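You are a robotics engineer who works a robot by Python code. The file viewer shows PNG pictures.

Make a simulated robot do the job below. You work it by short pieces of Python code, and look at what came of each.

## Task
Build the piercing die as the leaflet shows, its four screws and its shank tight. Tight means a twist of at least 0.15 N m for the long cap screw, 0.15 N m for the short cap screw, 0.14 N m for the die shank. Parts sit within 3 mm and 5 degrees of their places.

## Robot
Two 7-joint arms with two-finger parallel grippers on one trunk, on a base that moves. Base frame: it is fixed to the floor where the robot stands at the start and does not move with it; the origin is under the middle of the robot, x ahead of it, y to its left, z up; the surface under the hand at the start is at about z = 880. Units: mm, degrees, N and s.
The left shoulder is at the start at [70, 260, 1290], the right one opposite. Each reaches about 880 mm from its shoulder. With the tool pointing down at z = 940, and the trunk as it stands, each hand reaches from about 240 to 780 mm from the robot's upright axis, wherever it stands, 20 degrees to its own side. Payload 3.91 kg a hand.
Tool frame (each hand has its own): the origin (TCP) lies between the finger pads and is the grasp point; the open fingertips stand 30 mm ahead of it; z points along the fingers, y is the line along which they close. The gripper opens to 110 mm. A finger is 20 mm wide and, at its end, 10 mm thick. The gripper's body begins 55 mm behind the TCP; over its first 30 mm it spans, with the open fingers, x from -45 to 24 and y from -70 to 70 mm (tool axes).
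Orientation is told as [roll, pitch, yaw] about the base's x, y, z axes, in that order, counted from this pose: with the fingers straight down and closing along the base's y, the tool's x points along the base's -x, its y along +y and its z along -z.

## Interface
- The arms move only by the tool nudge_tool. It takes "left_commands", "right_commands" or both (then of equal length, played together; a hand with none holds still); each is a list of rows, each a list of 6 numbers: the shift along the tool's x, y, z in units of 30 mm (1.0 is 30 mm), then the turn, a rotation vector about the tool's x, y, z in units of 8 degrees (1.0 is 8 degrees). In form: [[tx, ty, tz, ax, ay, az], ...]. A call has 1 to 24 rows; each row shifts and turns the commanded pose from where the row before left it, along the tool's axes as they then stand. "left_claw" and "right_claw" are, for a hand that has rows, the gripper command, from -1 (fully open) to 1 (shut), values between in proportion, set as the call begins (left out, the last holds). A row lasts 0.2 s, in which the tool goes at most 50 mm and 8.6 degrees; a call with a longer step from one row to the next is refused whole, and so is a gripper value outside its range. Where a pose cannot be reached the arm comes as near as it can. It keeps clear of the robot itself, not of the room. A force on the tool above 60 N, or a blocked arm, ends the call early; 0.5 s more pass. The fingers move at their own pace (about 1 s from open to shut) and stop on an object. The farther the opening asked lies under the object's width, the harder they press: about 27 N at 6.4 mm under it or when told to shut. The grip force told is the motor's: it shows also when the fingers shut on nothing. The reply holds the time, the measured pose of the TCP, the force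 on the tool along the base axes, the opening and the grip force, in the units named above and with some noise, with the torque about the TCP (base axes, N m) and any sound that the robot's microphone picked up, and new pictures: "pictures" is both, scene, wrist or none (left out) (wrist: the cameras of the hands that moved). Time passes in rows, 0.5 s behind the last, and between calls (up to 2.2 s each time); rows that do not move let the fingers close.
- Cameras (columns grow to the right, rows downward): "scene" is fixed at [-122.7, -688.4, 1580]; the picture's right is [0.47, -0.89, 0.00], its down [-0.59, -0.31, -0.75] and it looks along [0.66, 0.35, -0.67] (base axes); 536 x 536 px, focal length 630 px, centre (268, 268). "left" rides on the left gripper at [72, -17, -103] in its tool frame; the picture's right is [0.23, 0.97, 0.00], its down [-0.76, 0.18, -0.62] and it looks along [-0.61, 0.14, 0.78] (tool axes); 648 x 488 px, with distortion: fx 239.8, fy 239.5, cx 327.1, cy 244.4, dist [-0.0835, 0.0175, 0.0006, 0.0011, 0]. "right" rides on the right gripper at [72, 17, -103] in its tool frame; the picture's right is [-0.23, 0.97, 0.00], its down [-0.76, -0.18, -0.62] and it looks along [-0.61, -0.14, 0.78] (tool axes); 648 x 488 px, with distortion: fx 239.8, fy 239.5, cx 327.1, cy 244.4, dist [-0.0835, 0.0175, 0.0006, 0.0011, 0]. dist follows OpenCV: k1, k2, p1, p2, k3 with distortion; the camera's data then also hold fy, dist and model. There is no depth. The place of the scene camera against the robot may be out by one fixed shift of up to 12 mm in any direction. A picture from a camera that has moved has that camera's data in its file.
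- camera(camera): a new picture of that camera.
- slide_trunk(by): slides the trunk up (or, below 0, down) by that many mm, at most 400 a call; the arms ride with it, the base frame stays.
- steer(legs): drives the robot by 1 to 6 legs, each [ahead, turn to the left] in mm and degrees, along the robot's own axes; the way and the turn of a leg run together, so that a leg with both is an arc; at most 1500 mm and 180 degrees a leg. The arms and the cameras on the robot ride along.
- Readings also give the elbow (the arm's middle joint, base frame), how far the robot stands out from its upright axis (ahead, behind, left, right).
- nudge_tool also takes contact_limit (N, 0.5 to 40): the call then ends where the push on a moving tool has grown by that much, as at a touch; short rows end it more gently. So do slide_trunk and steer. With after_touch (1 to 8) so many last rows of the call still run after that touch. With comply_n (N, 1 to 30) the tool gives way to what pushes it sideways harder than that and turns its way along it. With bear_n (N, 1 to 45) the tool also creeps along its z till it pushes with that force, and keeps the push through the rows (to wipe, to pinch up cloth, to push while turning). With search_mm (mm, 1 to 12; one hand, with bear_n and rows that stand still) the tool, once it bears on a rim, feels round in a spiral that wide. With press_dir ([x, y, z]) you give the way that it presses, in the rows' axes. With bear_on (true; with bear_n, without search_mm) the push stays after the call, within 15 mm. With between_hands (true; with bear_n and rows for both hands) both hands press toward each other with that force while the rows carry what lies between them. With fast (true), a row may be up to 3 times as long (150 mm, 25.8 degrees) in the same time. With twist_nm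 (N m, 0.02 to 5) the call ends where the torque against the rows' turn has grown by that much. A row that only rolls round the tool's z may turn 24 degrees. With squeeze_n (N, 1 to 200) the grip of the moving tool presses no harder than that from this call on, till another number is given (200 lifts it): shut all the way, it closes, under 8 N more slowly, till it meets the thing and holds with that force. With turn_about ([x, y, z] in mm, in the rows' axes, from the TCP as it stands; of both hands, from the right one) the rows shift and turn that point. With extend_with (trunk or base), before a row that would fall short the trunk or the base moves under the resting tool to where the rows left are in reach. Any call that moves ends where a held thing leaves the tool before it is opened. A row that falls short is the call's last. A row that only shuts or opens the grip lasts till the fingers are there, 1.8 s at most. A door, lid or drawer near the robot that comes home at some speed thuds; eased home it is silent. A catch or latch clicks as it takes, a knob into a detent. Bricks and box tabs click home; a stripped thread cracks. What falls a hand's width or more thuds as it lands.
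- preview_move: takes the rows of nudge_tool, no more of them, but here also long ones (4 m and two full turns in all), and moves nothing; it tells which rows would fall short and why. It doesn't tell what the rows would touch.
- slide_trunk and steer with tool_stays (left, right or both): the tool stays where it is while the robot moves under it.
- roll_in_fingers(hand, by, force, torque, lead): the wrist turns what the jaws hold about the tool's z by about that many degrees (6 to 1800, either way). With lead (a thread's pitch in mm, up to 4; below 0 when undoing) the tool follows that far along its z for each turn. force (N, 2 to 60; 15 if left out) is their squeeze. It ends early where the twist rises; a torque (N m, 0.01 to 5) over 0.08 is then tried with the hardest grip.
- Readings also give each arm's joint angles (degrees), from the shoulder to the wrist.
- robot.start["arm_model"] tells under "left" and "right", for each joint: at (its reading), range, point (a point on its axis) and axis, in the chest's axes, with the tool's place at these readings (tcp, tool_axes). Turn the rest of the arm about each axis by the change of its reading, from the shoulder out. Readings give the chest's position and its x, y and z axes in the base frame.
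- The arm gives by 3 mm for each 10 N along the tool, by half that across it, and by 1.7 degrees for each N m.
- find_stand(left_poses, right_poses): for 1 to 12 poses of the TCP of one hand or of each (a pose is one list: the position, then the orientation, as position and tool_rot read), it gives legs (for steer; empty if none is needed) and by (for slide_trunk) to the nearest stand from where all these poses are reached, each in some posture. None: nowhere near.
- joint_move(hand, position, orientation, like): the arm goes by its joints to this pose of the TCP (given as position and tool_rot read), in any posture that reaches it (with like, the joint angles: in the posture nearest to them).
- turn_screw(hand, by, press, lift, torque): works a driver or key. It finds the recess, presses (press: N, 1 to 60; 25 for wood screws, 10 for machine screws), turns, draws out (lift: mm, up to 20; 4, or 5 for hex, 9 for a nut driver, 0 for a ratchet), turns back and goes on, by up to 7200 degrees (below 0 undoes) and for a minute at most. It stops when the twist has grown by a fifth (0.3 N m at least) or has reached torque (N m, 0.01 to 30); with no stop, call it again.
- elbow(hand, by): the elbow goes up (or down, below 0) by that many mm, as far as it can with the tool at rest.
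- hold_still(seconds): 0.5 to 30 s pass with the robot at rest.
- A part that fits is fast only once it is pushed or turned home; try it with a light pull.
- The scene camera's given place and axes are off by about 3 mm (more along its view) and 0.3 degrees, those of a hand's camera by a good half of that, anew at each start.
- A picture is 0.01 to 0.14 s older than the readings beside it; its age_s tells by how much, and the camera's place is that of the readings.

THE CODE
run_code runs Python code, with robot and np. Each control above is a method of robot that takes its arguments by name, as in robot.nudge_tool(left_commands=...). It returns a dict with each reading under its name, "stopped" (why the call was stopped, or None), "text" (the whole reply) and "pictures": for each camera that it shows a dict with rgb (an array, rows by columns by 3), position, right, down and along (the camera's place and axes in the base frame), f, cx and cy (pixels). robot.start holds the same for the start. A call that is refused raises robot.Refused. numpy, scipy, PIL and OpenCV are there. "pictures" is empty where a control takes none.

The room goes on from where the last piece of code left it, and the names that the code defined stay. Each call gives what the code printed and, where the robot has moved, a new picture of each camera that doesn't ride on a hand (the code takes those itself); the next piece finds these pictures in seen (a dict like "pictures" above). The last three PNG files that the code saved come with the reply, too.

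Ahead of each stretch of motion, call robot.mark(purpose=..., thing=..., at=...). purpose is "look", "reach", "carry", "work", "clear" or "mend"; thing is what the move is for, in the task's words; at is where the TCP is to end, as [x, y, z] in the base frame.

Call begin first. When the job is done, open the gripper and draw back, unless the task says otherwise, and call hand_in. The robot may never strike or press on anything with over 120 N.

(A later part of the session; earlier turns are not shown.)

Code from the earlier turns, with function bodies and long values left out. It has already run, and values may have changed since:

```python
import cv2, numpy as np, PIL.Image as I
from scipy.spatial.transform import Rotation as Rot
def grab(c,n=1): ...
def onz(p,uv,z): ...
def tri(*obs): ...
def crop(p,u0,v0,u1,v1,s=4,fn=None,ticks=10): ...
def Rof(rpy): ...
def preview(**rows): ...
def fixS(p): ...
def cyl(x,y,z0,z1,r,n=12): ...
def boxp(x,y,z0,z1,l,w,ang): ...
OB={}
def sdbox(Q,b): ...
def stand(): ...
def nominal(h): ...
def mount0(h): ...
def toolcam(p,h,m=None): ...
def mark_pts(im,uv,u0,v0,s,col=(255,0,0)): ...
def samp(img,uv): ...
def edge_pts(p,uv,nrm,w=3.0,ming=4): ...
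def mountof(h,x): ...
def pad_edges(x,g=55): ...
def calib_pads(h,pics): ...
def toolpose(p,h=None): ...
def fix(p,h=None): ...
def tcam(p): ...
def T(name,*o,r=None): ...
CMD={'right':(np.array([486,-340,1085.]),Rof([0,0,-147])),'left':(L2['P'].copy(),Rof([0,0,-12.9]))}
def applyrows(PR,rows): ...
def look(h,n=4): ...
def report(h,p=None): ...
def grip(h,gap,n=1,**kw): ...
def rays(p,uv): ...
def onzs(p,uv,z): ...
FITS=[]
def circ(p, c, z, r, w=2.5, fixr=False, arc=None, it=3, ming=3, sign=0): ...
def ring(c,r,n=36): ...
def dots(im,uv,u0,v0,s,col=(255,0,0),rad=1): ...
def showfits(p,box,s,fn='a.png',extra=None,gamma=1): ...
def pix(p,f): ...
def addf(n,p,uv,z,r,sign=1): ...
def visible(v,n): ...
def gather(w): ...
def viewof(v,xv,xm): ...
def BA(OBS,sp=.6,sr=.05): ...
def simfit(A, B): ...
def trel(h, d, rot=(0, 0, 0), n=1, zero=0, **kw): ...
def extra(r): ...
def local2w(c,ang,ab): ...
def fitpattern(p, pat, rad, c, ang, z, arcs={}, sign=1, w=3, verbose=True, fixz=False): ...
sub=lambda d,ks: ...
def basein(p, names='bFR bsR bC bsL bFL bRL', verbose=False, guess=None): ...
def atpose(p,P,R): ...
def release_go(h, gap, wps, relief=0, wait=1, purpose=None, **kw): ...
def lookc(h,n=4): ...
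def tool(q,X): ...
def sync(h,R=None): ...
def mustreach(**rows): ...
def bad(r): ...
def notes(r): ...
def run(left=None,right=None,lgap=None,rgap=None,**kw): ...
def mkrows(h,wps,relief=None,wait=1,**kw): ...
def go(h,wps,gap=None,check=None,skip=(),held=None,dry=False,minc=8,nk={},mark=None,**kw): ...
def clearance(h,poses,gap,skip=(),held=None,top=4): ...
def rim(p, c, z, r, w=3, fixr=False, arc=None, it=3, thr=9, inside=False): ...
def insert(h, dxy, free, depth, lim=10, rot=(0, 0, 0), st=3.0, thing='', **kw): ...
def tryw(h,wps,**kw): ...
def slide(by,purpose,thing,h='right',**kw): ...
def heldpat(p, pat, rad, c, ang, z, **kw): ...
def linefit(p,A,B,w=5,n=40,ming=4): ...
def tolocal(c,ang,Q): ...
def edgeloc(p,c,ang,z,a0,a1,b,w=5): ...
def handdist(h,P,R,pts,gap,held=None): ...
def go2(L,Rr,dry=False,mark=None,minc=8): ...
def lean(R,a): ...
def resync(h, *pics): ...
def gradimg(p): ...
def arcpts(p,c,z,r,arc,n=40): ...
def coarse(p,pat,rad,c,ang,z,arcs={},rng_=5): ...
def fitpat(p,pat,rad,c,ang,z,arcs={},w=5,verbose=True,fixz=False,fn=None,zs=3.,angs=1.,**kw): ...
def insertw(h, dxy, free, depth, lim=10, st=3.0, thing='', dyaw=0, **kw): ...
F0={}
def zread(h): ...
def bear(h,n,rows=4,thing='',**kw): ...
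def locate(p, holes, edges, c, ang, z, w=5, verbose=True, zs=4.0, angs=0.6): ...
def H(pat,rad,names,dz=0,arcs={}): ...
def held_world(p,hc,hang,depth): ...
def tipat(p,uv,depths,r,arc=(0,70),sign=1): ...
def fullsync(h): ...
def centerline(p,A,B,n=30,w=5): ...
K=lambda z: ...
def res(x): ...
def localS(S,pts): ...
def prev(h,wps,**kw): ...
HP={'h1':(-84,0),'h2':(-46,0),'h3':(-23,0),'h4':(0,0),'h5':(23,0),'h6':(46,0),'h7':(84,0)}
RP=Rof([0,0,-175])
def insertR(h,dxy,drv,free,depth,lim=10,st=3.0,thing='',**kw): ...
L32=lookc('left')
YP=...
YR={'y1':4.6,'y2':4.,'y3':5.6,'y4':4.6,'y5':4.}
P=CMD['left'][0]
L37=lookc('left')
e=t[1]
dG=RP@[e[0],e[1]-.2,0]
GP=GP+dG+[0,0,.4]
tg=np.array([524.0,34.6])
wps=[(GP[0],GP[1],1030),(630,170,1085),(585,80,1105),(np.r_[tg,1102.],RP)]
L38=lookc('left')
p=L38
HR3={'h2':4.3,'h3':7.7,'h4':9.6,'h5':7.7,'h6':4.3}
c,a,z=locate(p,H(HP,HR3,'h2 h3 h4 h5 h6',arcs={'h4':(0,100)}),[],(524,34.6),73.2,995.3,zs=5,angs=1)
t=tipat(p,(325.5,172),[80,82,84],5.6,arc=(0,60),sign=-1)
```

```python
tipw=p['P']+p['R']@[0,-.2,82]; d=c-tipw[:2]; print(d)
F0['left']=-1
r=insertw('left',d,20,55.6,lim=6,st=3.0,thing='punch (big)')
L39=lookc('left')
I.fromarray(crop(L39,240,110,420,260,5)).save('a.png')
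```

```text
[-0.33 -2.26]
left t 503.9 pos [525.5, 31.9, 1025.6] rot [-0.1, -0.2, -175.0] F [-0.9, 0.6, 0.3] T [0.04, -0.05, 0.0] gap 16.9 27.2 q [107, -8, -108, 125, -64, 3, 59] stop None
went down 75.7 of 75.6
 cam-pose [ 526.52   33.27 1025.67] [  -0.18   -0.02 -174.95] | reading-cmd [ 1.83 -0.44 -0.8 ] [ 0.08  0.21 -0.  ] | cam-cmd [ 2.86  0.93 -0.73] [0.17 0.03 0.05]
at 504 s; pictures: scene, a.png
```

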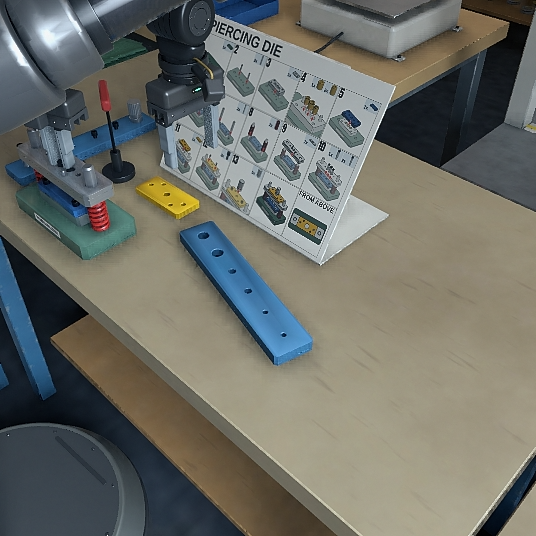

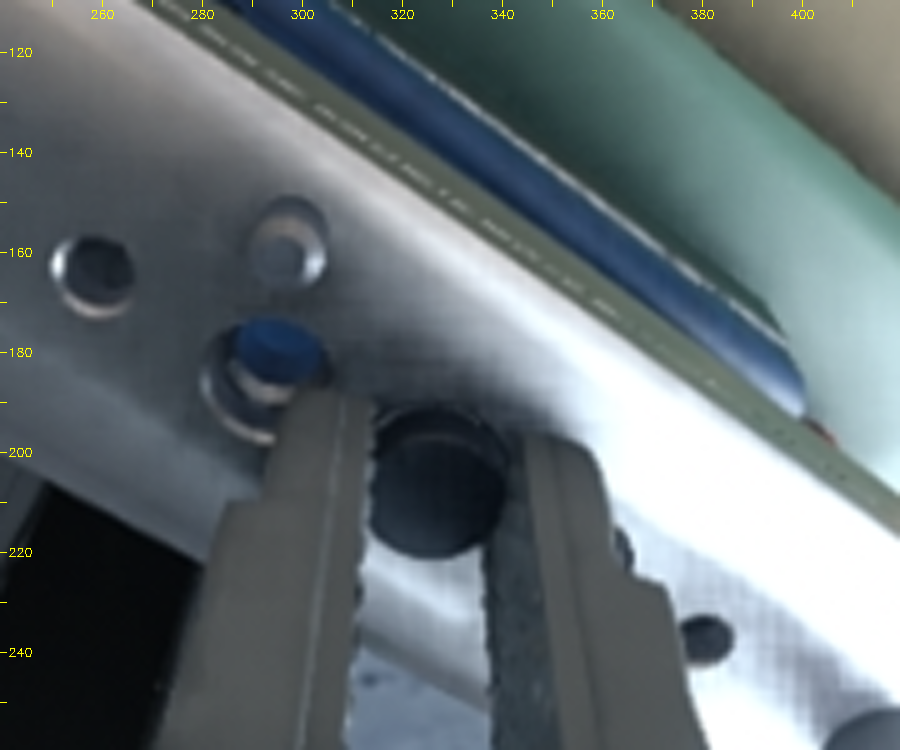

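```python
P=CMD['left'][0]
GP=np.array([594.4,212.8,969.7])
wps=[(P[0],P[1],1075),(565,95,1082),(592,200,1050),(GP[0],GP[1],1005),(GP,RP)]
r=go('left',wps,gap=28,skip=('pun1',),relief=1,wait=2,mark=('reach','punch (small, second)'),rad=25,minc=-1)
L40=lookc('left'); p=L40; FITS.clear()
I.fromarray(crop(p,270,130,390,260,6)).save('a.png')
t=tipat(p,(325.5,208.5),[23,24],6.85,arc=(180,90),sign=1)
```

```text
clearance [(3.4, 'holder', 'tip', 0), (11.3, 'pin2', 'tip', 0), (12.3, 'pilA', 'tip', 4), (15.7, 'pin1', 'tip', 0)]
left t 506.8 pos [594.8, 212.1, 967.9] rot [-0.2, -0.1, -175.0] F [-0.5, 0.4, 0.4] T [0.0, 0.03, 0.02] gap 27.4 0.0 q [98, 23, -119, 137, -67, -13, 37] stop None
 cam-pose [595.74 212.81 967.77] [  -0.14   -0.01 -174.96] | reading-cmd [ 0.4 -0.7 -1.8] [ 0.19  0.12 -0.  ] | cam-cmd [ 1.34  0.01 -1.93] [0.13 0.02 0.04]
tip [array([ 0.9 , -0.68, 23.  ]), array([ 0.27, -0.54, 24.  ])]
at 507 s; pictures: scene, a.png
```

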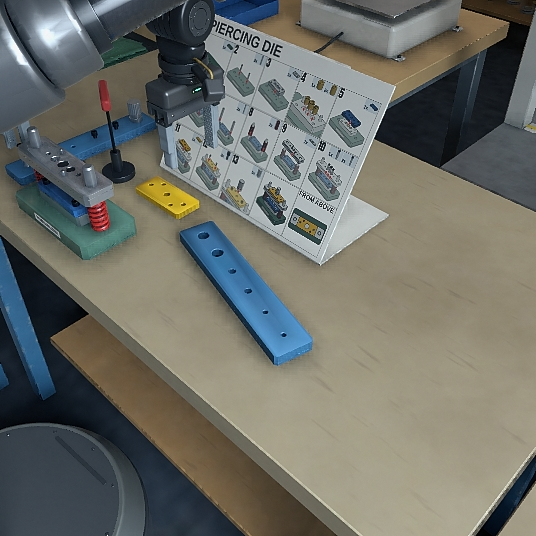

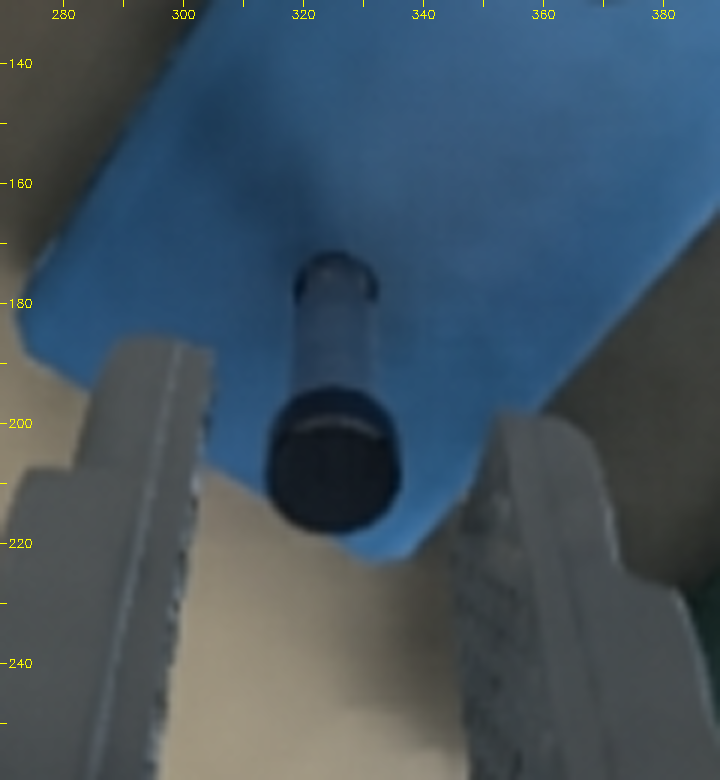

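```python
GP=GP+RP@[.3,-.7,0]
r=go('left',[(GP,RP)],gap=0,check=28,skip=('pun1',))
OB.pop('pun1',None)
tg=local2w(c,a,[23,0])+[.2,.4]
wps=[(GP[0],GP[1],1050),(598,170,1098),(578,85,1106),(np.r_[tg,1102.],RP)]
r=go('left',wps,held=[-7,7,-7,7,24,84],skip=('rackL',),mark=('carry','punch (small, second)'),rad=25)
L41=lookc('left'); p=L41; FITS.clear()
c,a,z=locate(p,H(HP,HR3,'h2 h3 h4 h5 h6',arcs={'h5':(0,120)}),[],c,73.2,995,zs=5,angs=1)
t=tipat(p,(325.2,173),[80,82,84],4,arc=(0,70),sign=0)
t2=tipat(p,(326.5,208.5),[24],6.7,arc=(180,90),sign=1)
showfits(p,(280,120,400,230),8,'a.png')
```

```text
clearance [(31.7, 'pilA', 'body', 0), (33.2, 'holder', 'body', 0), (42.7, 'rackL', 'tip', 0), (61.0, 'sprA', 'body', 0)]
left t 507.4 pos [595.8, 212.2, 970.5] rot [-0.2, -0.1, -175.0] F [-0.2, 0.1, 0.2] T [-0.01, -0.01, 0.01] gap 12.6 27.2 q [98, 23, -119, 137, -67, -13, 37] stop None
clearance [(13.0, 'pilA', 'held', 6), (15.8, 'pin1', 'held', 8), (23.0, 'holder', 'held', 5), (43.8, 'pin2', 'held', 9)]
left t 509.6 pos [531.4, 53.9, 1099.9] rot [-0.2, -0.1, -175.0] F [-0.4, -0.3, -0.4] T [0.01, 0.0, -0.01] gap 12.6 26.6 q [116, -2, -101, 130, -64, 13, 60] stop None
 cam-pose [ 532.86   55.25 1099.76] [  -0.23    0.06 -174.93] | reading-cmd [ 1.04 -1.23 -2.1 ] [ 0.19  0.12 -0.  ] | cam-cmd [ 2.51  0.12 -2.24] [ 0.24 -0.04  0.07]
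located [523.53  33.34] 73.27 996.03 | h2 [-0.1  -0.09] r4.6 h3 [0.03 0.02] r8.0 h4 [0.09 0.17] r9.8 h5 [ 0.03 -0.06] r7.8 h6 [-0.04 -0.02] r4.3 | edges []
tip [array([ 0.38, -0.29, 80.  ]), array([-0.36, -0.15, 82.  ]), array([-1.11,  0.  , 84.  ])]
tip [array([-0.34,  0.1 , 24.  ])]
at 510 s; pictures: scene, a.png
```

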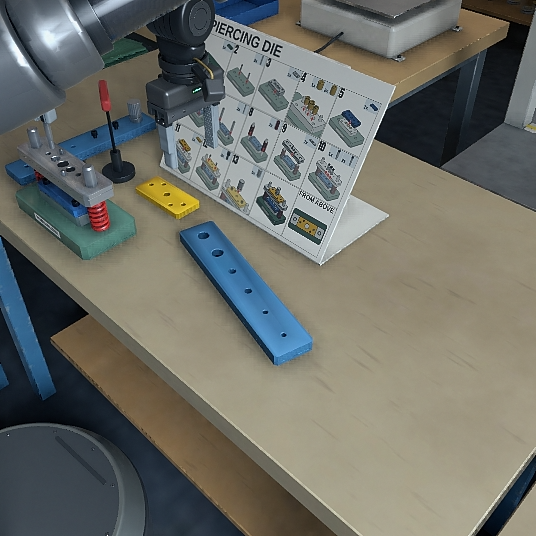

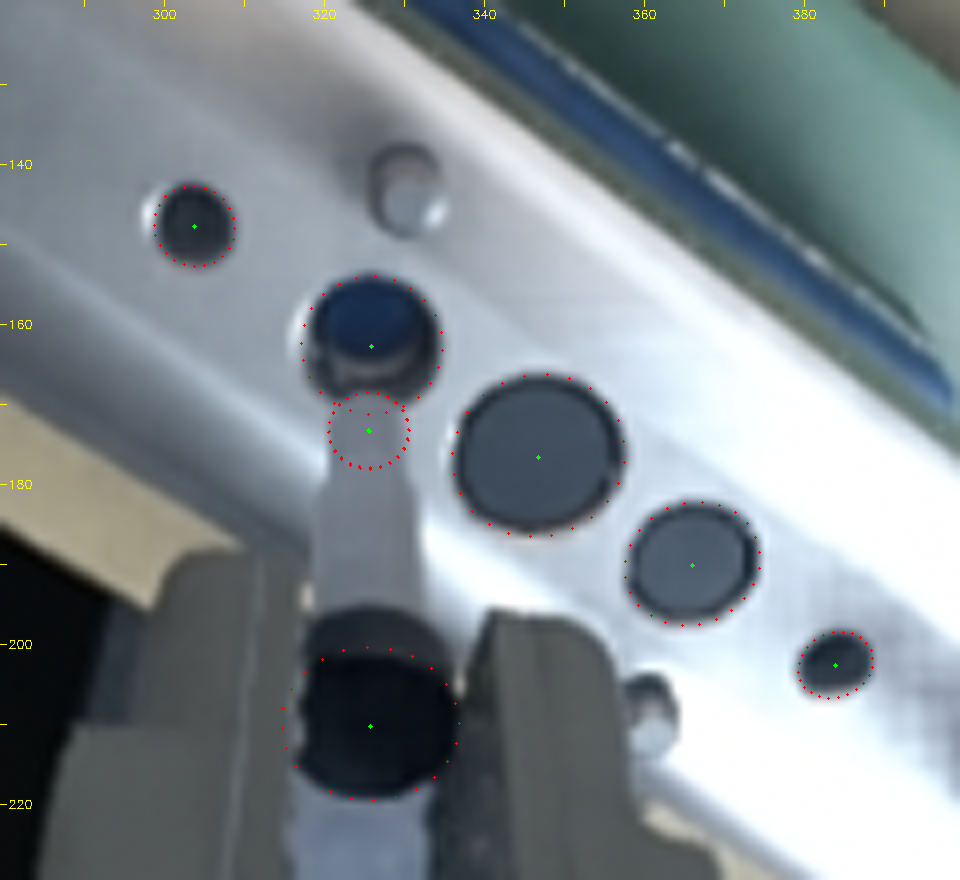

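```python
tipw=p['P']+p['R']@[-.2,-.15,81.7]; d=local2w(c,a,[23,0])-tipw[:2]; print(d)
F0['left']=-.5
r=insertw('left',d,19,55.5,lim=6,st=3.0,thing='punch (small, second)')
L42=lookc('left')
I.fromarray(crop(L42,240,110,420,260,5)).save('a.png')
```

```text
[ 0.06 -0.2 ]
left t 514.7 pos [532.0, 54.9, 1026.8] rot [-0.2, -0.2, -175.0] F [0.5, 0.5, 0.4] T [0.03, 0.0, -0.03] gap 12.6 27.1 q [107, -5, -109, 128, -64, 2, 59] stop None
went down 72.9 of 74.5
 cam-pose [ 532.64   55.94 1027.04] [  -0.17   -0.07 -174.95] | reading-cmd [ 1.59 -0.03 -0.7 ] [ 0.18  0.22 -0.  ] | cam-cmd [ 2.22  1.01 -0.46] [0.16 0.08 0.05]
at 515 s; pictures: scene, a.png
```

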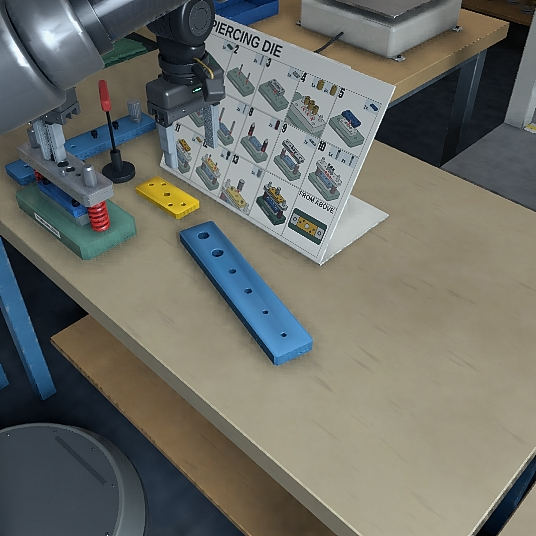

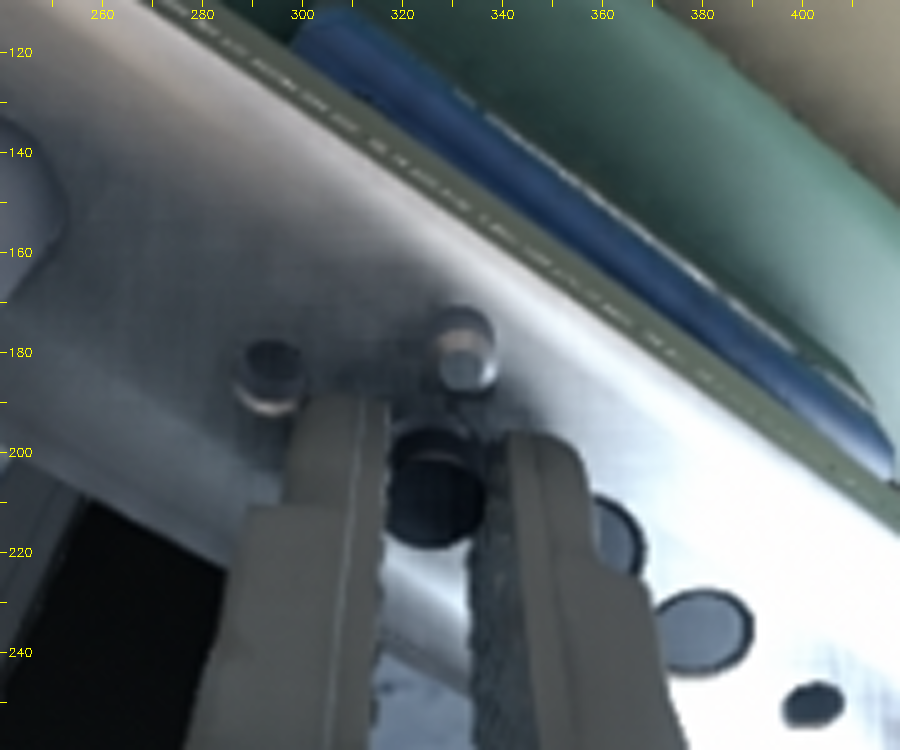

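```python
P=CMD['left'][0]
OB['yellow']=boxp(651,-76.5,878,889.5,124,52,74.07)
RK=Rof([0,0,-150])
Ld=dict(wps=[(P[0],P[1],1075),(600,105,1092),(700,175,1085),(742.3,168,1020),(np.array([742.3,165.1,965.]),RK)],gap=26,relief=.5,wait=2,rotspan=(.2,.8),rad=30)
R74=Rof([0,0,74.07])
Rd=dict(wps=[(630,-110,1010),(np.array([651,-76.5,948.]),R74)],gap=66,delay=6)
go2(Ld,Rd,dry=True)
```

```text
left 14 clearance [(4.0, 'holder', 'tip', 0), (13.1, 'pin1', 'tip', 0), (20.8, 'pilA', 'tip', 1), (27.3, 'pin2', 'tip', 0)]
right 12 clearance [(27.6, 'leaflet', 'tip', 6), (29.3, 'yellow', 'tip', 6), (46.1, 'key', 'box', 6), (61.1, 'holder', 'body', 5)]
ok
at 515 s; pictures: scene
```

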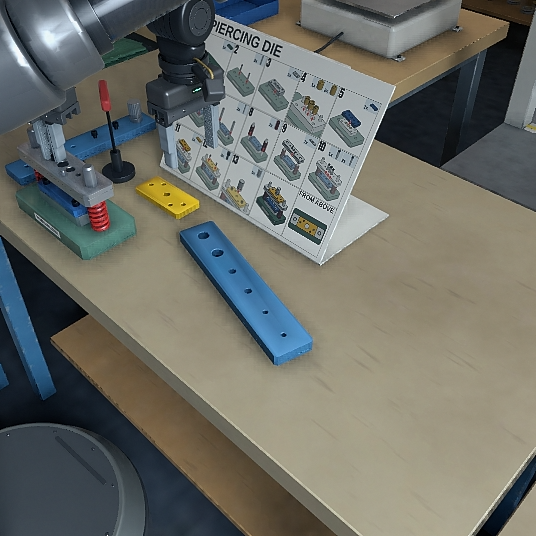

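```python
r=go2(Ld,Rd,mark=('reach','yellow plate','right'),minc=2)
R68=lookc('right'); L43=lookc('left')
p=R68; FITS.clear()
cy,ay,zy=locate(p,H(YP,YR,'y1 y2 y3 y4 y5'),[],(651,-76.5),74.07,890.5,zs=5,angs=3)
showfits(p,(200,40,460,300),3,'a.png')
I.fromarray(crop(L43,270,110,390,240,6)).save('b.png')
S=fixS(grab('scene')); I.fromarray(crop(S,10,120,130,240,7)).save('c.png')
```

```text
left 14 clearance [(4.0, 'holder', 'tip', 0), (13.1, 'pin1', 'tip', 0), (20.8, 'pilA', 'tip', 1), (27.3, 'pin2', 'tip', 0)]
right 12 clearance [(27.6, 'leaflet', 'tip', 6), (29.3, 'yellow', 'tip', 6), (46.1, 'key', 'box', 6), (61.1, 'holder', 'body', 5)]
left t 518.5 pos [743.1, 164.7, 966.6] rot [-0.1, 0.1, -150.0] F [-0.6, 0.6, 0.2] T [0.02, -0.03, 0.0] gap 26.6 0.0 q [100, 20, -121, 103, -61, 3, 34] stop None
right t 518.5 pos [651.9, -76.4, 945.0] rot [-0.1, 0.2, 73.9] F [0.6, -1.0, 0.3] T [-0.01, 0.03, 0.01] gap 65.8 0.1 q [97, 8, -119, 103, -61, 0, 97] stop None
 cam-pose [649.77 -77.61 944.23] [ 0.04  0.2  73.95] | reading-cmd [ 0.9  0.1 -3. ] [-0.22 -0.04 -0.17] | cam-cmd [-1.23 -1.11 -3.77] [-0.19  0.09 -0.12]
 cam-pose [745.2  166.4  965.61] [  -0.27    0.09 -149.96] | reading-cmd [ 0.8 -0.4  1.6] [ 0.14 -0.04  0.  ] | cam-cmd [2.9  1.3  0.61] [0.28 0.06 0.04]
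located [651.34 -75.47] 74.12 893.0 | y1 [-0.01  0.01] r4.5 y2 [-0.01 -0.02] r4.3 y3 [0.02 0.02] r6.1 y4 [-0.03  0.03] r4.4 y5 [ 0.02 -0.04] r4.2 | edges []
at 519 s; pictures: scene, a.png, b.png, c.png
```

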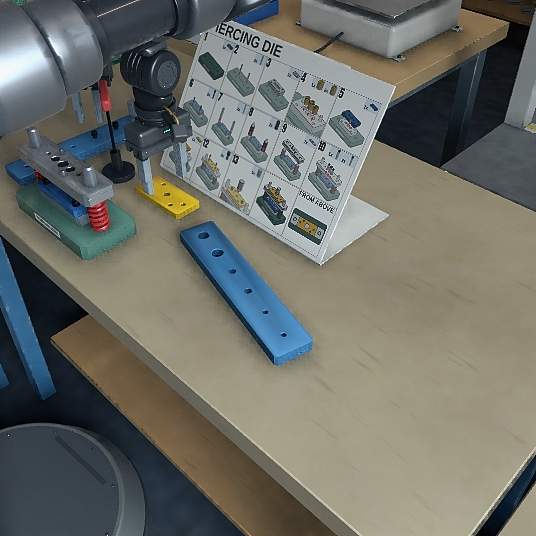

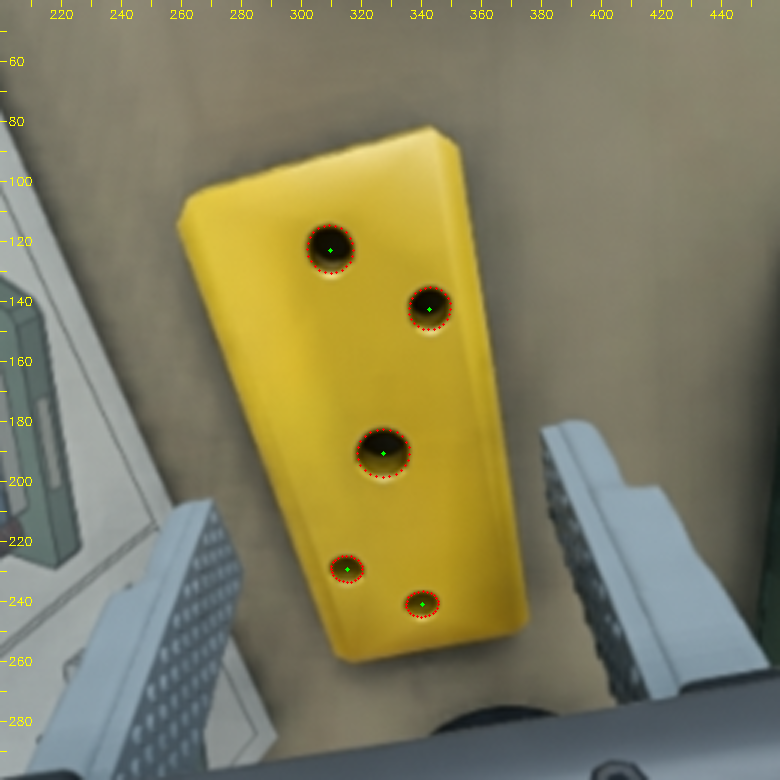

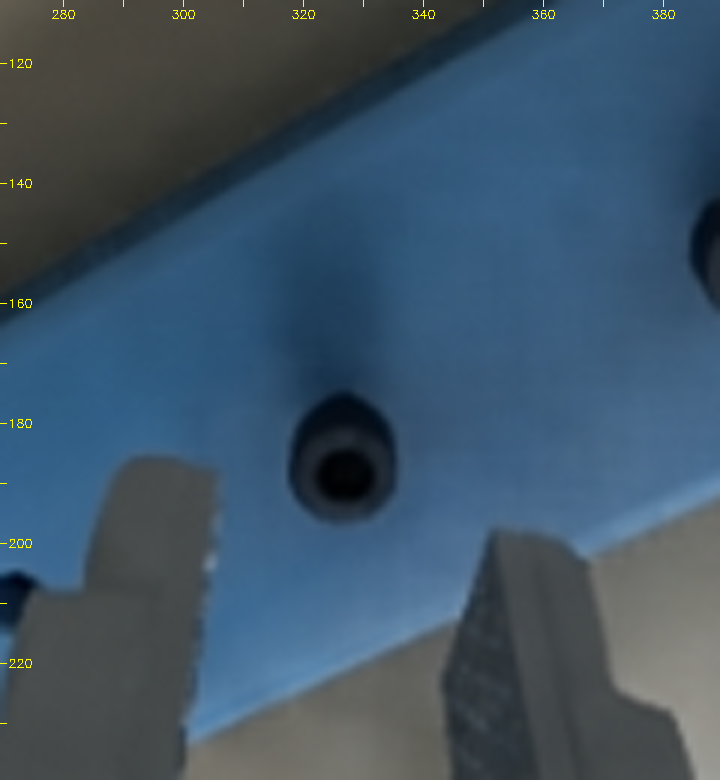

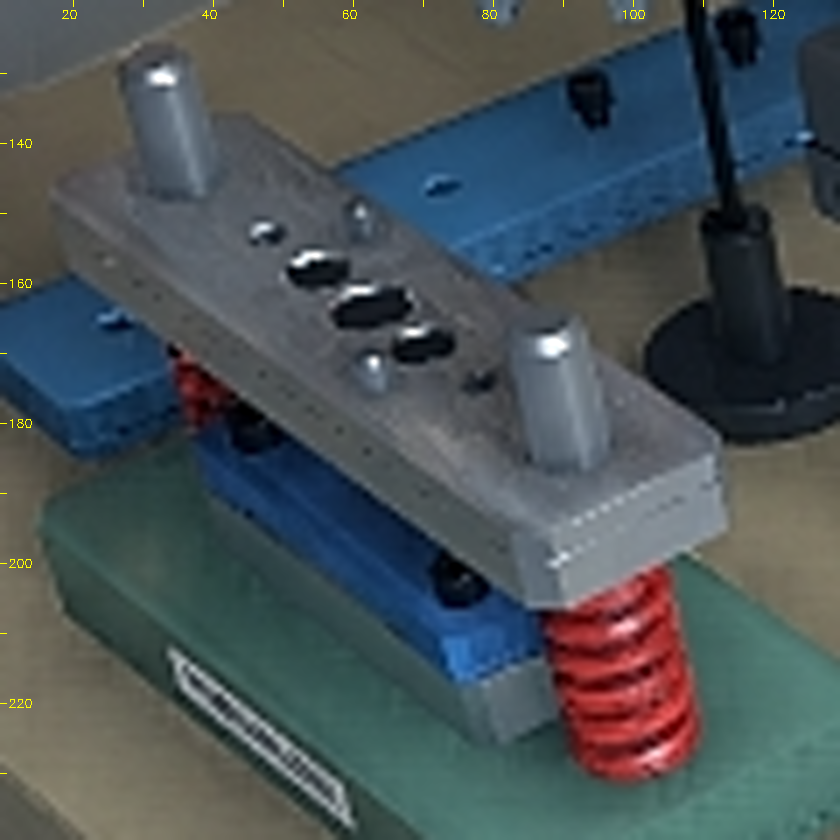

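```python
p=L43; FITS.clear()
for z in (908,910,912,914):
    print(circ(p,onz(p,(326.7,189),z),z,6.5,w=2.5,arc=(180,100),sign=1), circ(p,onz(p,(327,188.8),z),z,3.3,w=2,sign=1))
print(tri((L43,(326.9,188.9)),(L32,(361.9,103.7))))
showfits(p,(305,165,350,205),14,'a.png',gamma=.6)
```

```text
[741.42 163.67 908.     6.54   0.07  50.  ] [741.45 163.23 908.     3.51   0.06  60.  ]
[742.11 164.31 910.     6.45   0.07  50.  ] [742.15 163.87 910.     3.46   0.06  60.  ]
[742.8  164.96 912.     6.38   0.07  50.  ] [742.84 164.52 912.     3.42   0.07  60.  ]
[743.49 165.59 914.     6.29   0.07  50.  ] [743.52 165.17 914.     3.38   0.04  60.  ]
(array([742.48, 164.97, 911.86]), [0.44, 0.44])
at 519 s; pictures: a.png
```

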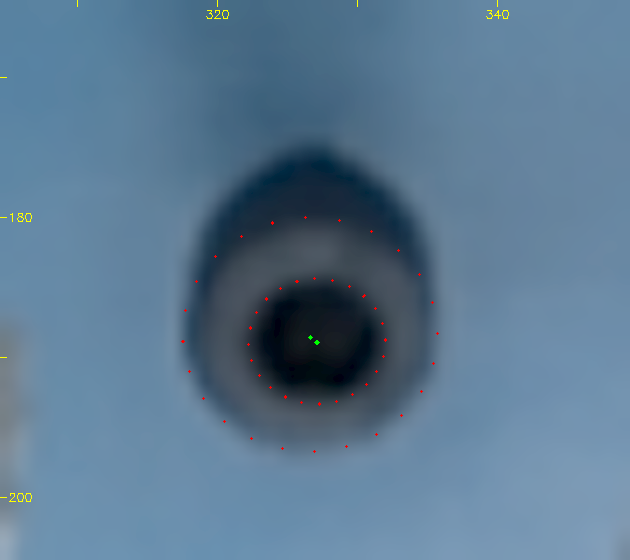

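```python
GS=np.array([742.3,164.4,934.8]); GY=np.array([651.4,-75.6,914.5]); R74=Rof([0,0,74.2])
Ld=dict(wps=[(GS,RK)],step=15); Rd=dict(wps=[(GY,R74)],skip=('yellow',),step=15)
r=go2(Ld,Rd,mark=('reach','yellow plate','right'),minc=5)
r=run(left=[[0.]*6],right=[[0.]*6],lgap=0,rgap=0)
R69=lookc('right'); L44=lookc('left')
I.fromarray(crop(R69,200,40,460,300,3)).save('a.png')
I.fromarray(crop(L44,270,130,390,260,6)).save('b.png')
```

```text
left 4 clearance [(7.8, 'rackL', 'tip', 4), (35.6, 'key', 'joint', 4), (51.8, 'shank', 'body', 4), (99.1, 'holder', 'joint', 4)]
right 4 clearance [(14.2, 'leaflet', 'tip', 4), (32.6, 'key', 'joint', 4), (60.5, 'holder', 'body', 1), (65.4, 'stack', 'body', 4)]
left t 519.7 pos [743.2, 164.3, 934.4] rot [-0.2, 0.1, -150.0] F [-0.8, 0.0, 0.3] T [-0.03, -0.04, -0.03] gap 26.6 0.1 q [97, 20, -122, 101, -60, 1, 33] stop None
right t 519.7 pos [651.7, -75.1, 912.1] rot [-0.1, 0.2, 73.9] F [-0.6, 0.7, 0.9] T [-0.01, 0.01, -0.05] gap 65.8 0.1 q [93, 7, -120, 100, -60, -2, 95] stop None
left t 520.4 pos [743.3, 164.4, 934.3] rot [-0.2, 0.1, -150.0] F [0.1, 0.2, 0.5] T [0.02, 0.02, -0.01] gap 11.9 27.1 q [97, 19, -122, 101, -60, 1, 33] stop None
right t 520.4 pos [652.1, -75.1, 912.0] rot [0.0, 0.2, 74.3] F [0.6, 0.8, 0.0] T [-0.08, -0.03, -0.05] gap 55.8 26.9 q [93, 7, -120, 100, -60, -2, 94] stop None
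  >> left_mean force: [-0.31, -0.17, -0.17]
  >> right_mean force: [0.34, -0.16, 0.42]
 cam-pose [650.   -76.94 911.98] [-0.03  0.18 74.22] | reading-cmd [ 0.7  0.5 -2.5] [-0.19  0.05  0.1 ] | cam-cmd [-1.4  -1.34 -2.52] [-0.18  0.02  0.02]
 cam-pose [743.59 164.34 934.95] [  -0.34    0.12 -149.96] | reading-cmd [ 1.   0.  -0.5] [0.22 0.01 0.  ] | cam-cmd [ 1.29 -0.06  0.15] [0.35 0.06 0.04]
at 520 s; pictures: scene, a.png, b.png
```

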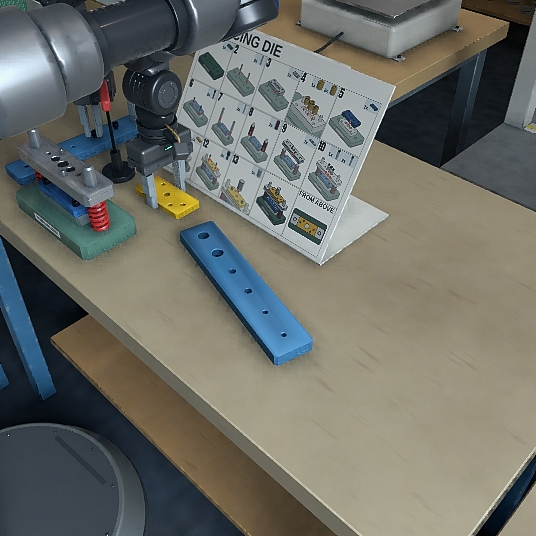

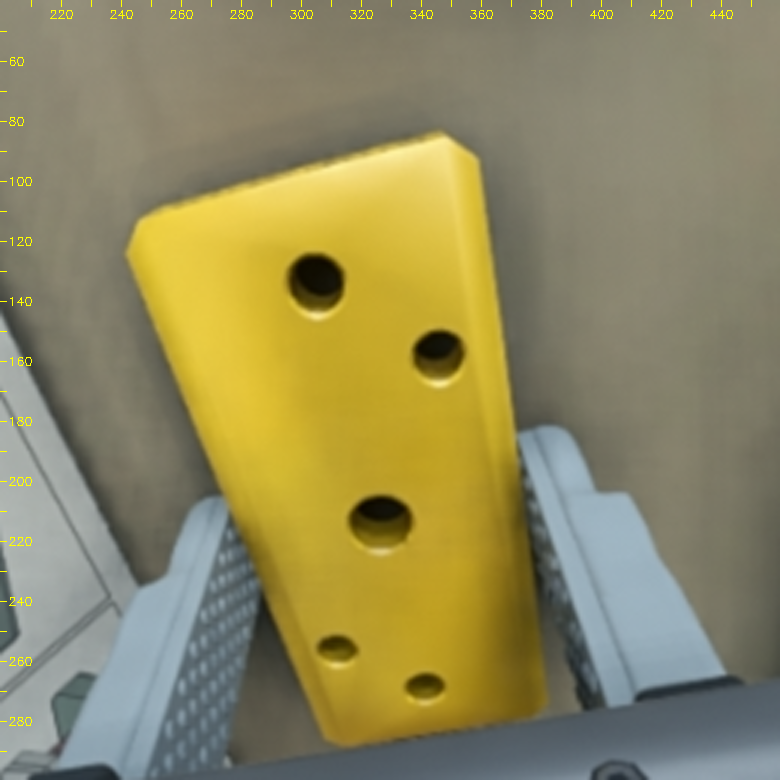

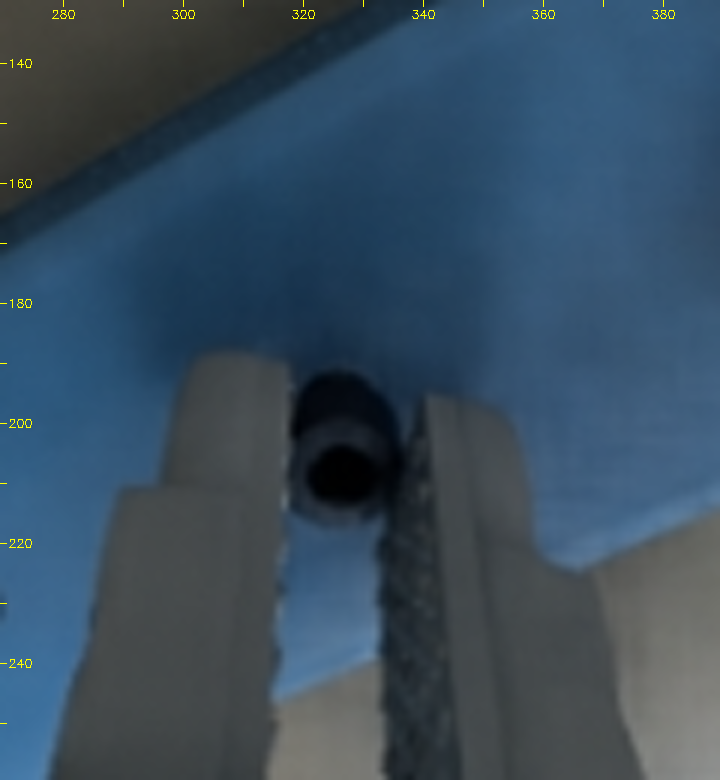

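```python
q,hc,hang,hz=heldpat(R69,{k:v*[-1,-1] for k,v in YP.items()},{'y1':4.5,'y2':4.3,'y3':6.1,'y4':4.5,'y5':4.3},(0,0),0,-21.5)
OB.pop('yellow',None)
HC=np.array([524.9,33.6]); RY=Rof([0,0,73.25])
wps=[(GY[0]-2,GY[1],955),np.r_[local2w(HC,73.2,[-25,90]),1050],np.r_[local2w(HC,73.2,[0,55]),1060],(np.r_[HC,1058.],RY)]
r=go('right',wps,held=[-63,63,-28,28,21,34],mark=('carry','yellow plate'),rad=25)
R70=lookc('right')
I.fromarray(crop(R70,200,0,460,300,3)).save('a.png')
```

```text
pattern [0.41 0.17] -0.26 -20.82 | y1 [-0.02  0.06] r4.5 y2 [ 0.04 -0.07] r4.3 y3 [0.04 0.03] r6.1 y4 [0.09 0.04] r4.5 y5 [-0.75 -0.26] r4.9
clearance [(11.6, 'pilB', 'held', 6), (12.3, 'pilA', 'held', 8), (14.1, 'key', 'held', 5), (19.2, 'leaflet', 'tip', 0)]
right t 522.5 pos [525.0, 34.7, 1054.1] rot [-0.3, 0.1, 73.1] F [-0.4, 0.6, -7.0] T [0.06, 0.01, -0.03] gap 55.9 27.1 q [108, -6, -103, 128, -68, 6, 136] stop None
 cam-pose [ 522.96   34.36 1053.59] [-0.24  0.06 73.12] | reading-cmd [ 0.1  1.1 -3.9] [-0.18 -0.26 -0.15] | cam-cmd [-1.94  0.76 -4.41] [-0.13 -0.21 -0.13]
at 522 s; pictures: scene, a.png
```

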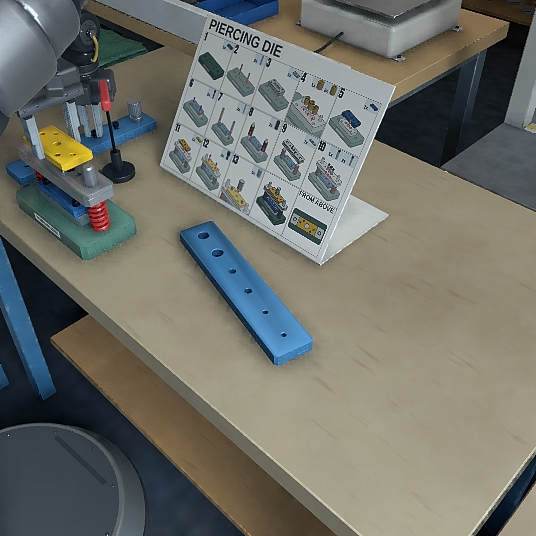

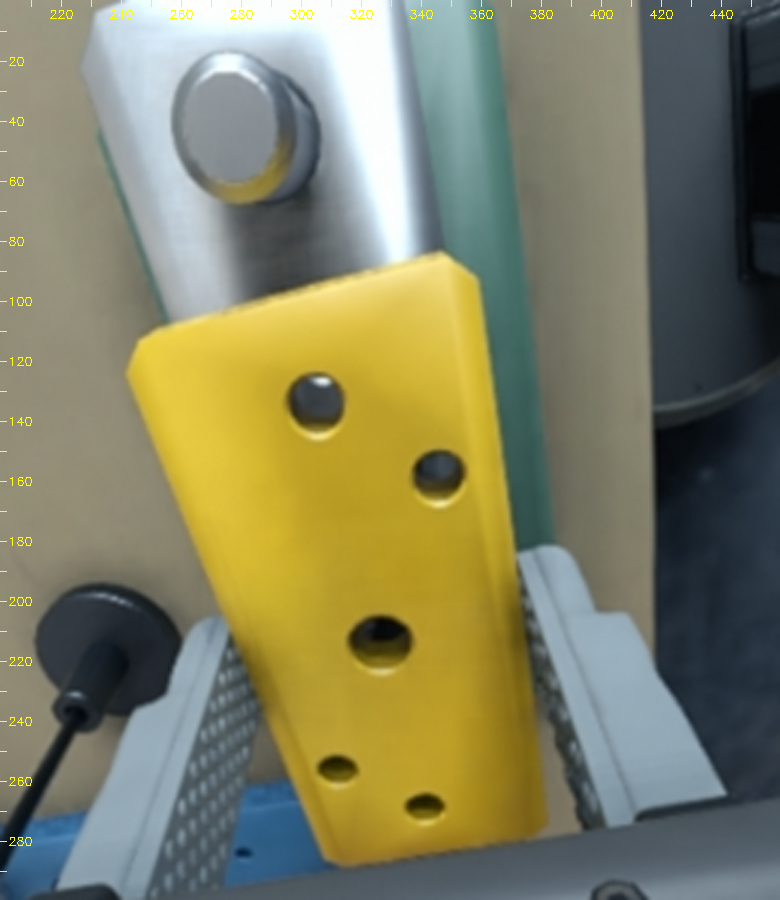

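```python
p=R70; FITS.clear()
q,hc,hang,hz=heldpat(p,{k:v*[-1,-1] for k,v in YP.items()},{'y1':4.5,'y2':4.3,'y3':6.1,'y4':4.5,'y5':4.3},(.4,.2),-.2,-21)
X,ang=held_world(p,hc,hang,-hz+12); print('plate',X,ang+180)
for z in (1030,1032,1034):
    f=circ(p,onz(p,(277.5,42),z),z,9,w=2.5); print('pillar outer',f)
for z in (997,998.5):
    f=circ(p,(501,-46.5),z,10.1,w=2.5,arc=(0,65),fixr=True); print('rim',f)
    e1=edgeloc(p,HC,73.25,z,-104,-68,28,w=5); e2=edgeloc(p,HC,73.25,z,-104,-70,-28,w=5)
e3=edgeloc(p,HC,73.25,912.3,-95,10,-55,w=5)
Rpick=R69['R']; nrm=p['R']@Rpick.T@[0,0,1]; print('tilt',np.degrees(nrm[:2]))
showfits(p,(220,0,390,130),5,'a.png',extra=np.vstack([e1,e2,e3]))
```

```text
pattern [0.45 0.13] -0.26 -20.89 | y1 [0.03 0.05] r4.6 y2 [-0.   -0.06] r4.3 y3 [-0.05 -0.06] r6.1 y4 [ 0.   -0.02] r4.3 y5 [-0.01  0.11] r4.1
plate [ 525.03   33.04 1025.11] 72.85557517296643
pillar outer [ 502.41  -47.35 1030.      8.95    0.04   60.  ]
pillar outer [ 502.18  -47.08 1032.      8.81    0.04   60.  ]
pillar outer [ 501.95  -46.81 1034.      8.67    0.04   60.  ]
rim [499.46 -46.41 997.    10.1    0.2   50.  ]
edge b=29.72 slope 0.58 deg res 0.06 n 40
edge b=-26.46 slope 0.06 deg res 0.07 n 40
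rim [502.33 -47.63 998.5   10.1    0.06  49.  ]
edge b=29.27 slope 0.66 deg res 0.07 n 40
edge b=-26.38 slope 0.05 deg res 0.07 n 40
edge b=-53.01 slope 0.11 deg res 0.09 n 40
tilt [-0.28 -0.03]
at 522 s; pictures: a.png
```

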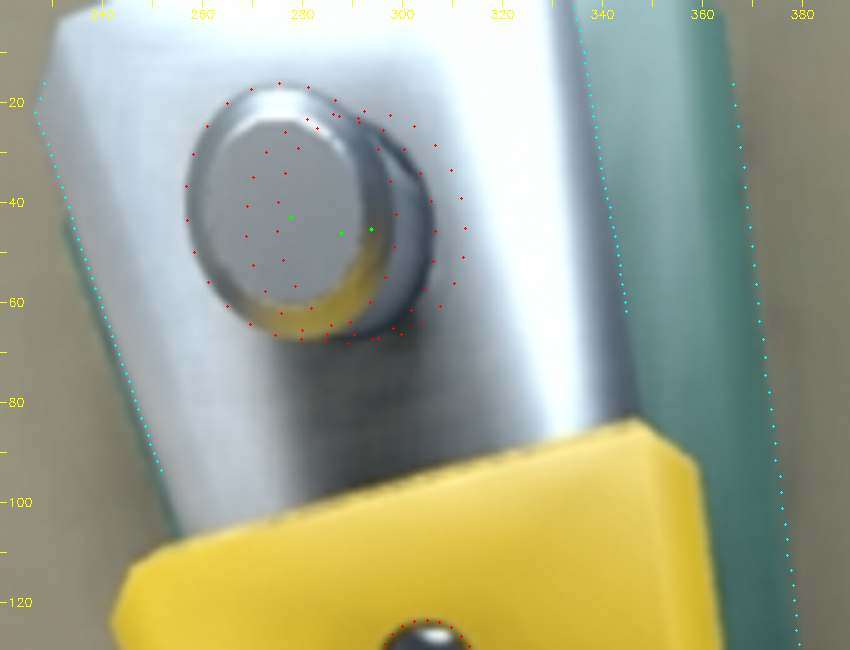

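```python
drv=np.array([0,.2,.3]); Ra=Rot.from_rotvec(drv,degrees=True).as_matrix()@p['R']
Xn=p['P']+Ra@[hc[0],-hc[1],33]; d=np.array([526.5,32.9])-Xn[:2]; print(d)
F0['right']=-7
r=insertR('right',d,drv,10,20,lim=10,st=2.0,thing='yellow plate')
R71=lookc('right')
I.fromarray(crop(R71,200,0,460,300,3)).save('a.png')
```

```text
[ 1.58 -0.14]
right t 525.1 pos [526.1, 33.5, 1028.4] rot [0.0, 0.3, 73.5] F [-2.0, -0.1, 3.5] T [-0.12, -0.08, -0.02] gap 55.9 27.2 q [105, -6, -106, 126, -68, 2, 134] stop None
went down 26.2 of 30
 cam-pose [ 525.18   32.23 1026.94] [ 0.02  0.44 73.41] | reading-cmd [-0.38  0.04  0.4 ] [-0.29 -0.11 -0.05] | cam-cmd [-1.31 -1.23 -1.06] [-0.42 -0.05 -0.14]
at 525 s; pictures: scene, a.png
```

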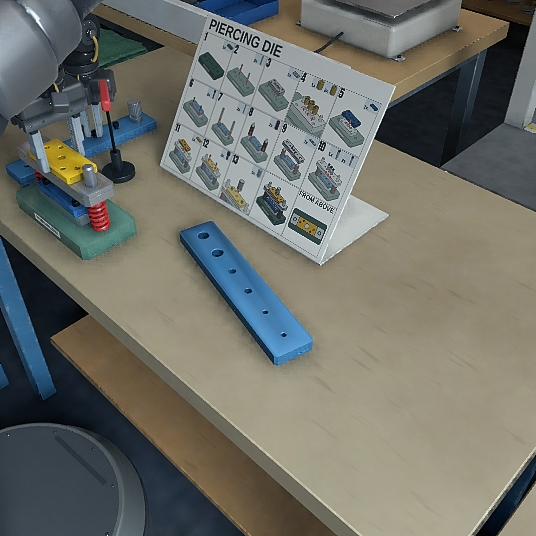

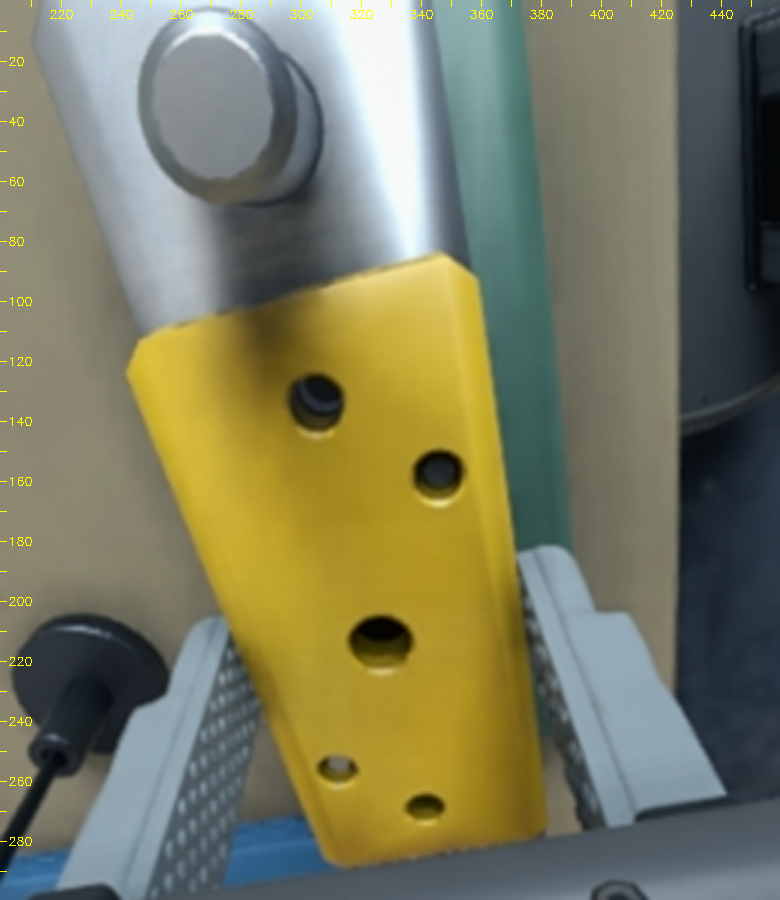

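```python
YZ=1006.5
OB['yellow']=boxp(525,33.3,994,YZ,124,56,73.2); OB.pop('pin1',None); OB.pop('pin2',None)
HCL=np.array([523.6,33.2]); tg=local2w(HCL,73.25,[-46,0]); print(tg)
P=CMD['right'][0]
Rd=dict(wps=[(P[0],P[1],1080),(540,-60,1090),(np.array([560,-270,1090.]),Rof([0,0,90]))],gap=70,relief=2,wait=2,rotspan=(.4,1))
Ld=dict(wps=[(GS[0],GS[1],985),(700,165,1070),(600,90,1095),(535,10,1092),(np.r_[tg,1082.],RK)],held=[-7,7,-7,7,24,56],skip=('rackL',),delay=5,rad=30)
go2(Ld,Rd,dry=True)
rl,pl=mkrows('left',Ld['wps'],rad=30); rr,pr=mkrows('right',Rd['wps'],relief=2,wait=2,rotspan=(.4,1))
pl=[pl[0]]*5+pl; pr=[pr[0]]*3+pr; n=max(len(pl),len(pr)); pl+= [pl[-1]]*(n-len(pl)); pr+=[pr[-1]]*(n-len(pr))
print([round(float(np.linalg.norm((a[0]-b[0])[:2]))) for a,b in zip(pl,pr)])
```

```text
[510.34 -10.85]
left 16 clearance [(18.5, 'pilB', 'held', 11), (19.5, 'yellow', 'held', 11), (32.0, 'holder', 'held', 11), (32.4, 'key', 'body', 2)]
right 13 clearance [(5.6, 'yellow', 'tip', 0), (8.8, 'holder', 'tip', 0), (27.3, 'pilB', 'tip', 3), (55.4, 'key', 'body', 0)]
ok
[252, 252, 252, 252, 252, 261, 282, 302, 321, 337, 339, 344, 344, 322, 290, 270, 264]
at 525 s; pictures: scene
```

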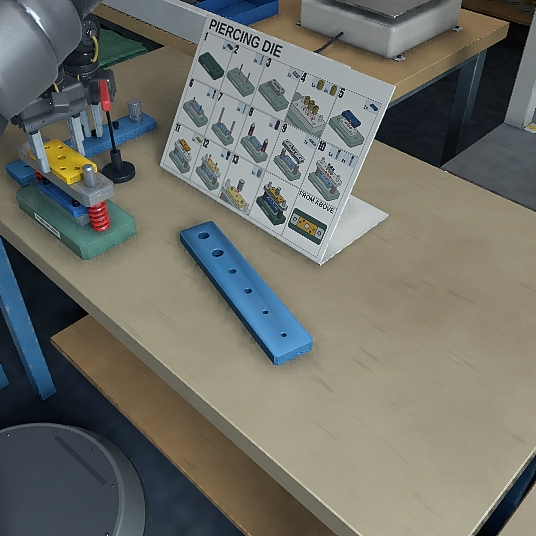

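```python
r=go2(Ld,Rd,mark=('carry','short cap screw (first)','left'),minc=3)
L45=lookc('left'); p=L45; FITS.clear()
YR2={'y1':4.5,'y2':4.3,'y3':6.1,'y4':4.5,'y5':4.3}
c,a,z=locate(p,H(YP,YR2,'y1 y3 y4 y5',arcs={'y1':(0,120)}),[],HCL,73.25,1007.5,zs=5,angs=1)
showfits(p,(210,90,400,240),5,'a.png')
```

```text
left 16 clearance [(18.5, 'pilB', 'held', 11), (19.5, 'yellow', 'held', 11), (32.0, 'holder', 'held', 11), (32.4, 'key', 'body', 2)]
right 13 clearance [(5.6, 'yellow', 'tip', 0), (8.8, 'holder', 'tip', 0), (27.3, 'pilB', 'tip', 3), (55.4, 'key', 'body', 0)]
left t 529.0 pos [511.3, -13.3, 1082.5] rot [-0.2, 0.0, -150.0] F [0.1, 0.1, -0.4] T [0.01, 0.02, -0.04] gap 11.9 27.4 q [113, -12, -100, 119, -66, 13, 84] stop None
right t 529.0 pos [561.1, -269.5, 1089.2] rot [-0.1, 0.4, 89.7] F [0.6, 0.4, 1.1] T [-0.01, 0.03, 0.0] gap 70.0 0.2 q [118, 44, -117, 130, -72, 11, 70] stop None
 cam-pose [ 510.77  -13.   1082.78] [  -0.23    0.04 -149.95] | reading-cmd [ 0.96 -2.45  0.5 ] [ 0.17  0.1  -0.  ] | cam-cmd [ 0.42 -2.15  0.78] [0.22 0.08 0.05]
located [524.19  33.63] 73.44 1005.24 | y1 [ 0.07 -0.02] r4.5 y3 [-0.12 -0.06] r6.3 y4 [-0.03 -0.03] r4.6 y5 [0.11 0.11] r4.2 | edges []
at 529 s; pictures: scene, a.png
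```

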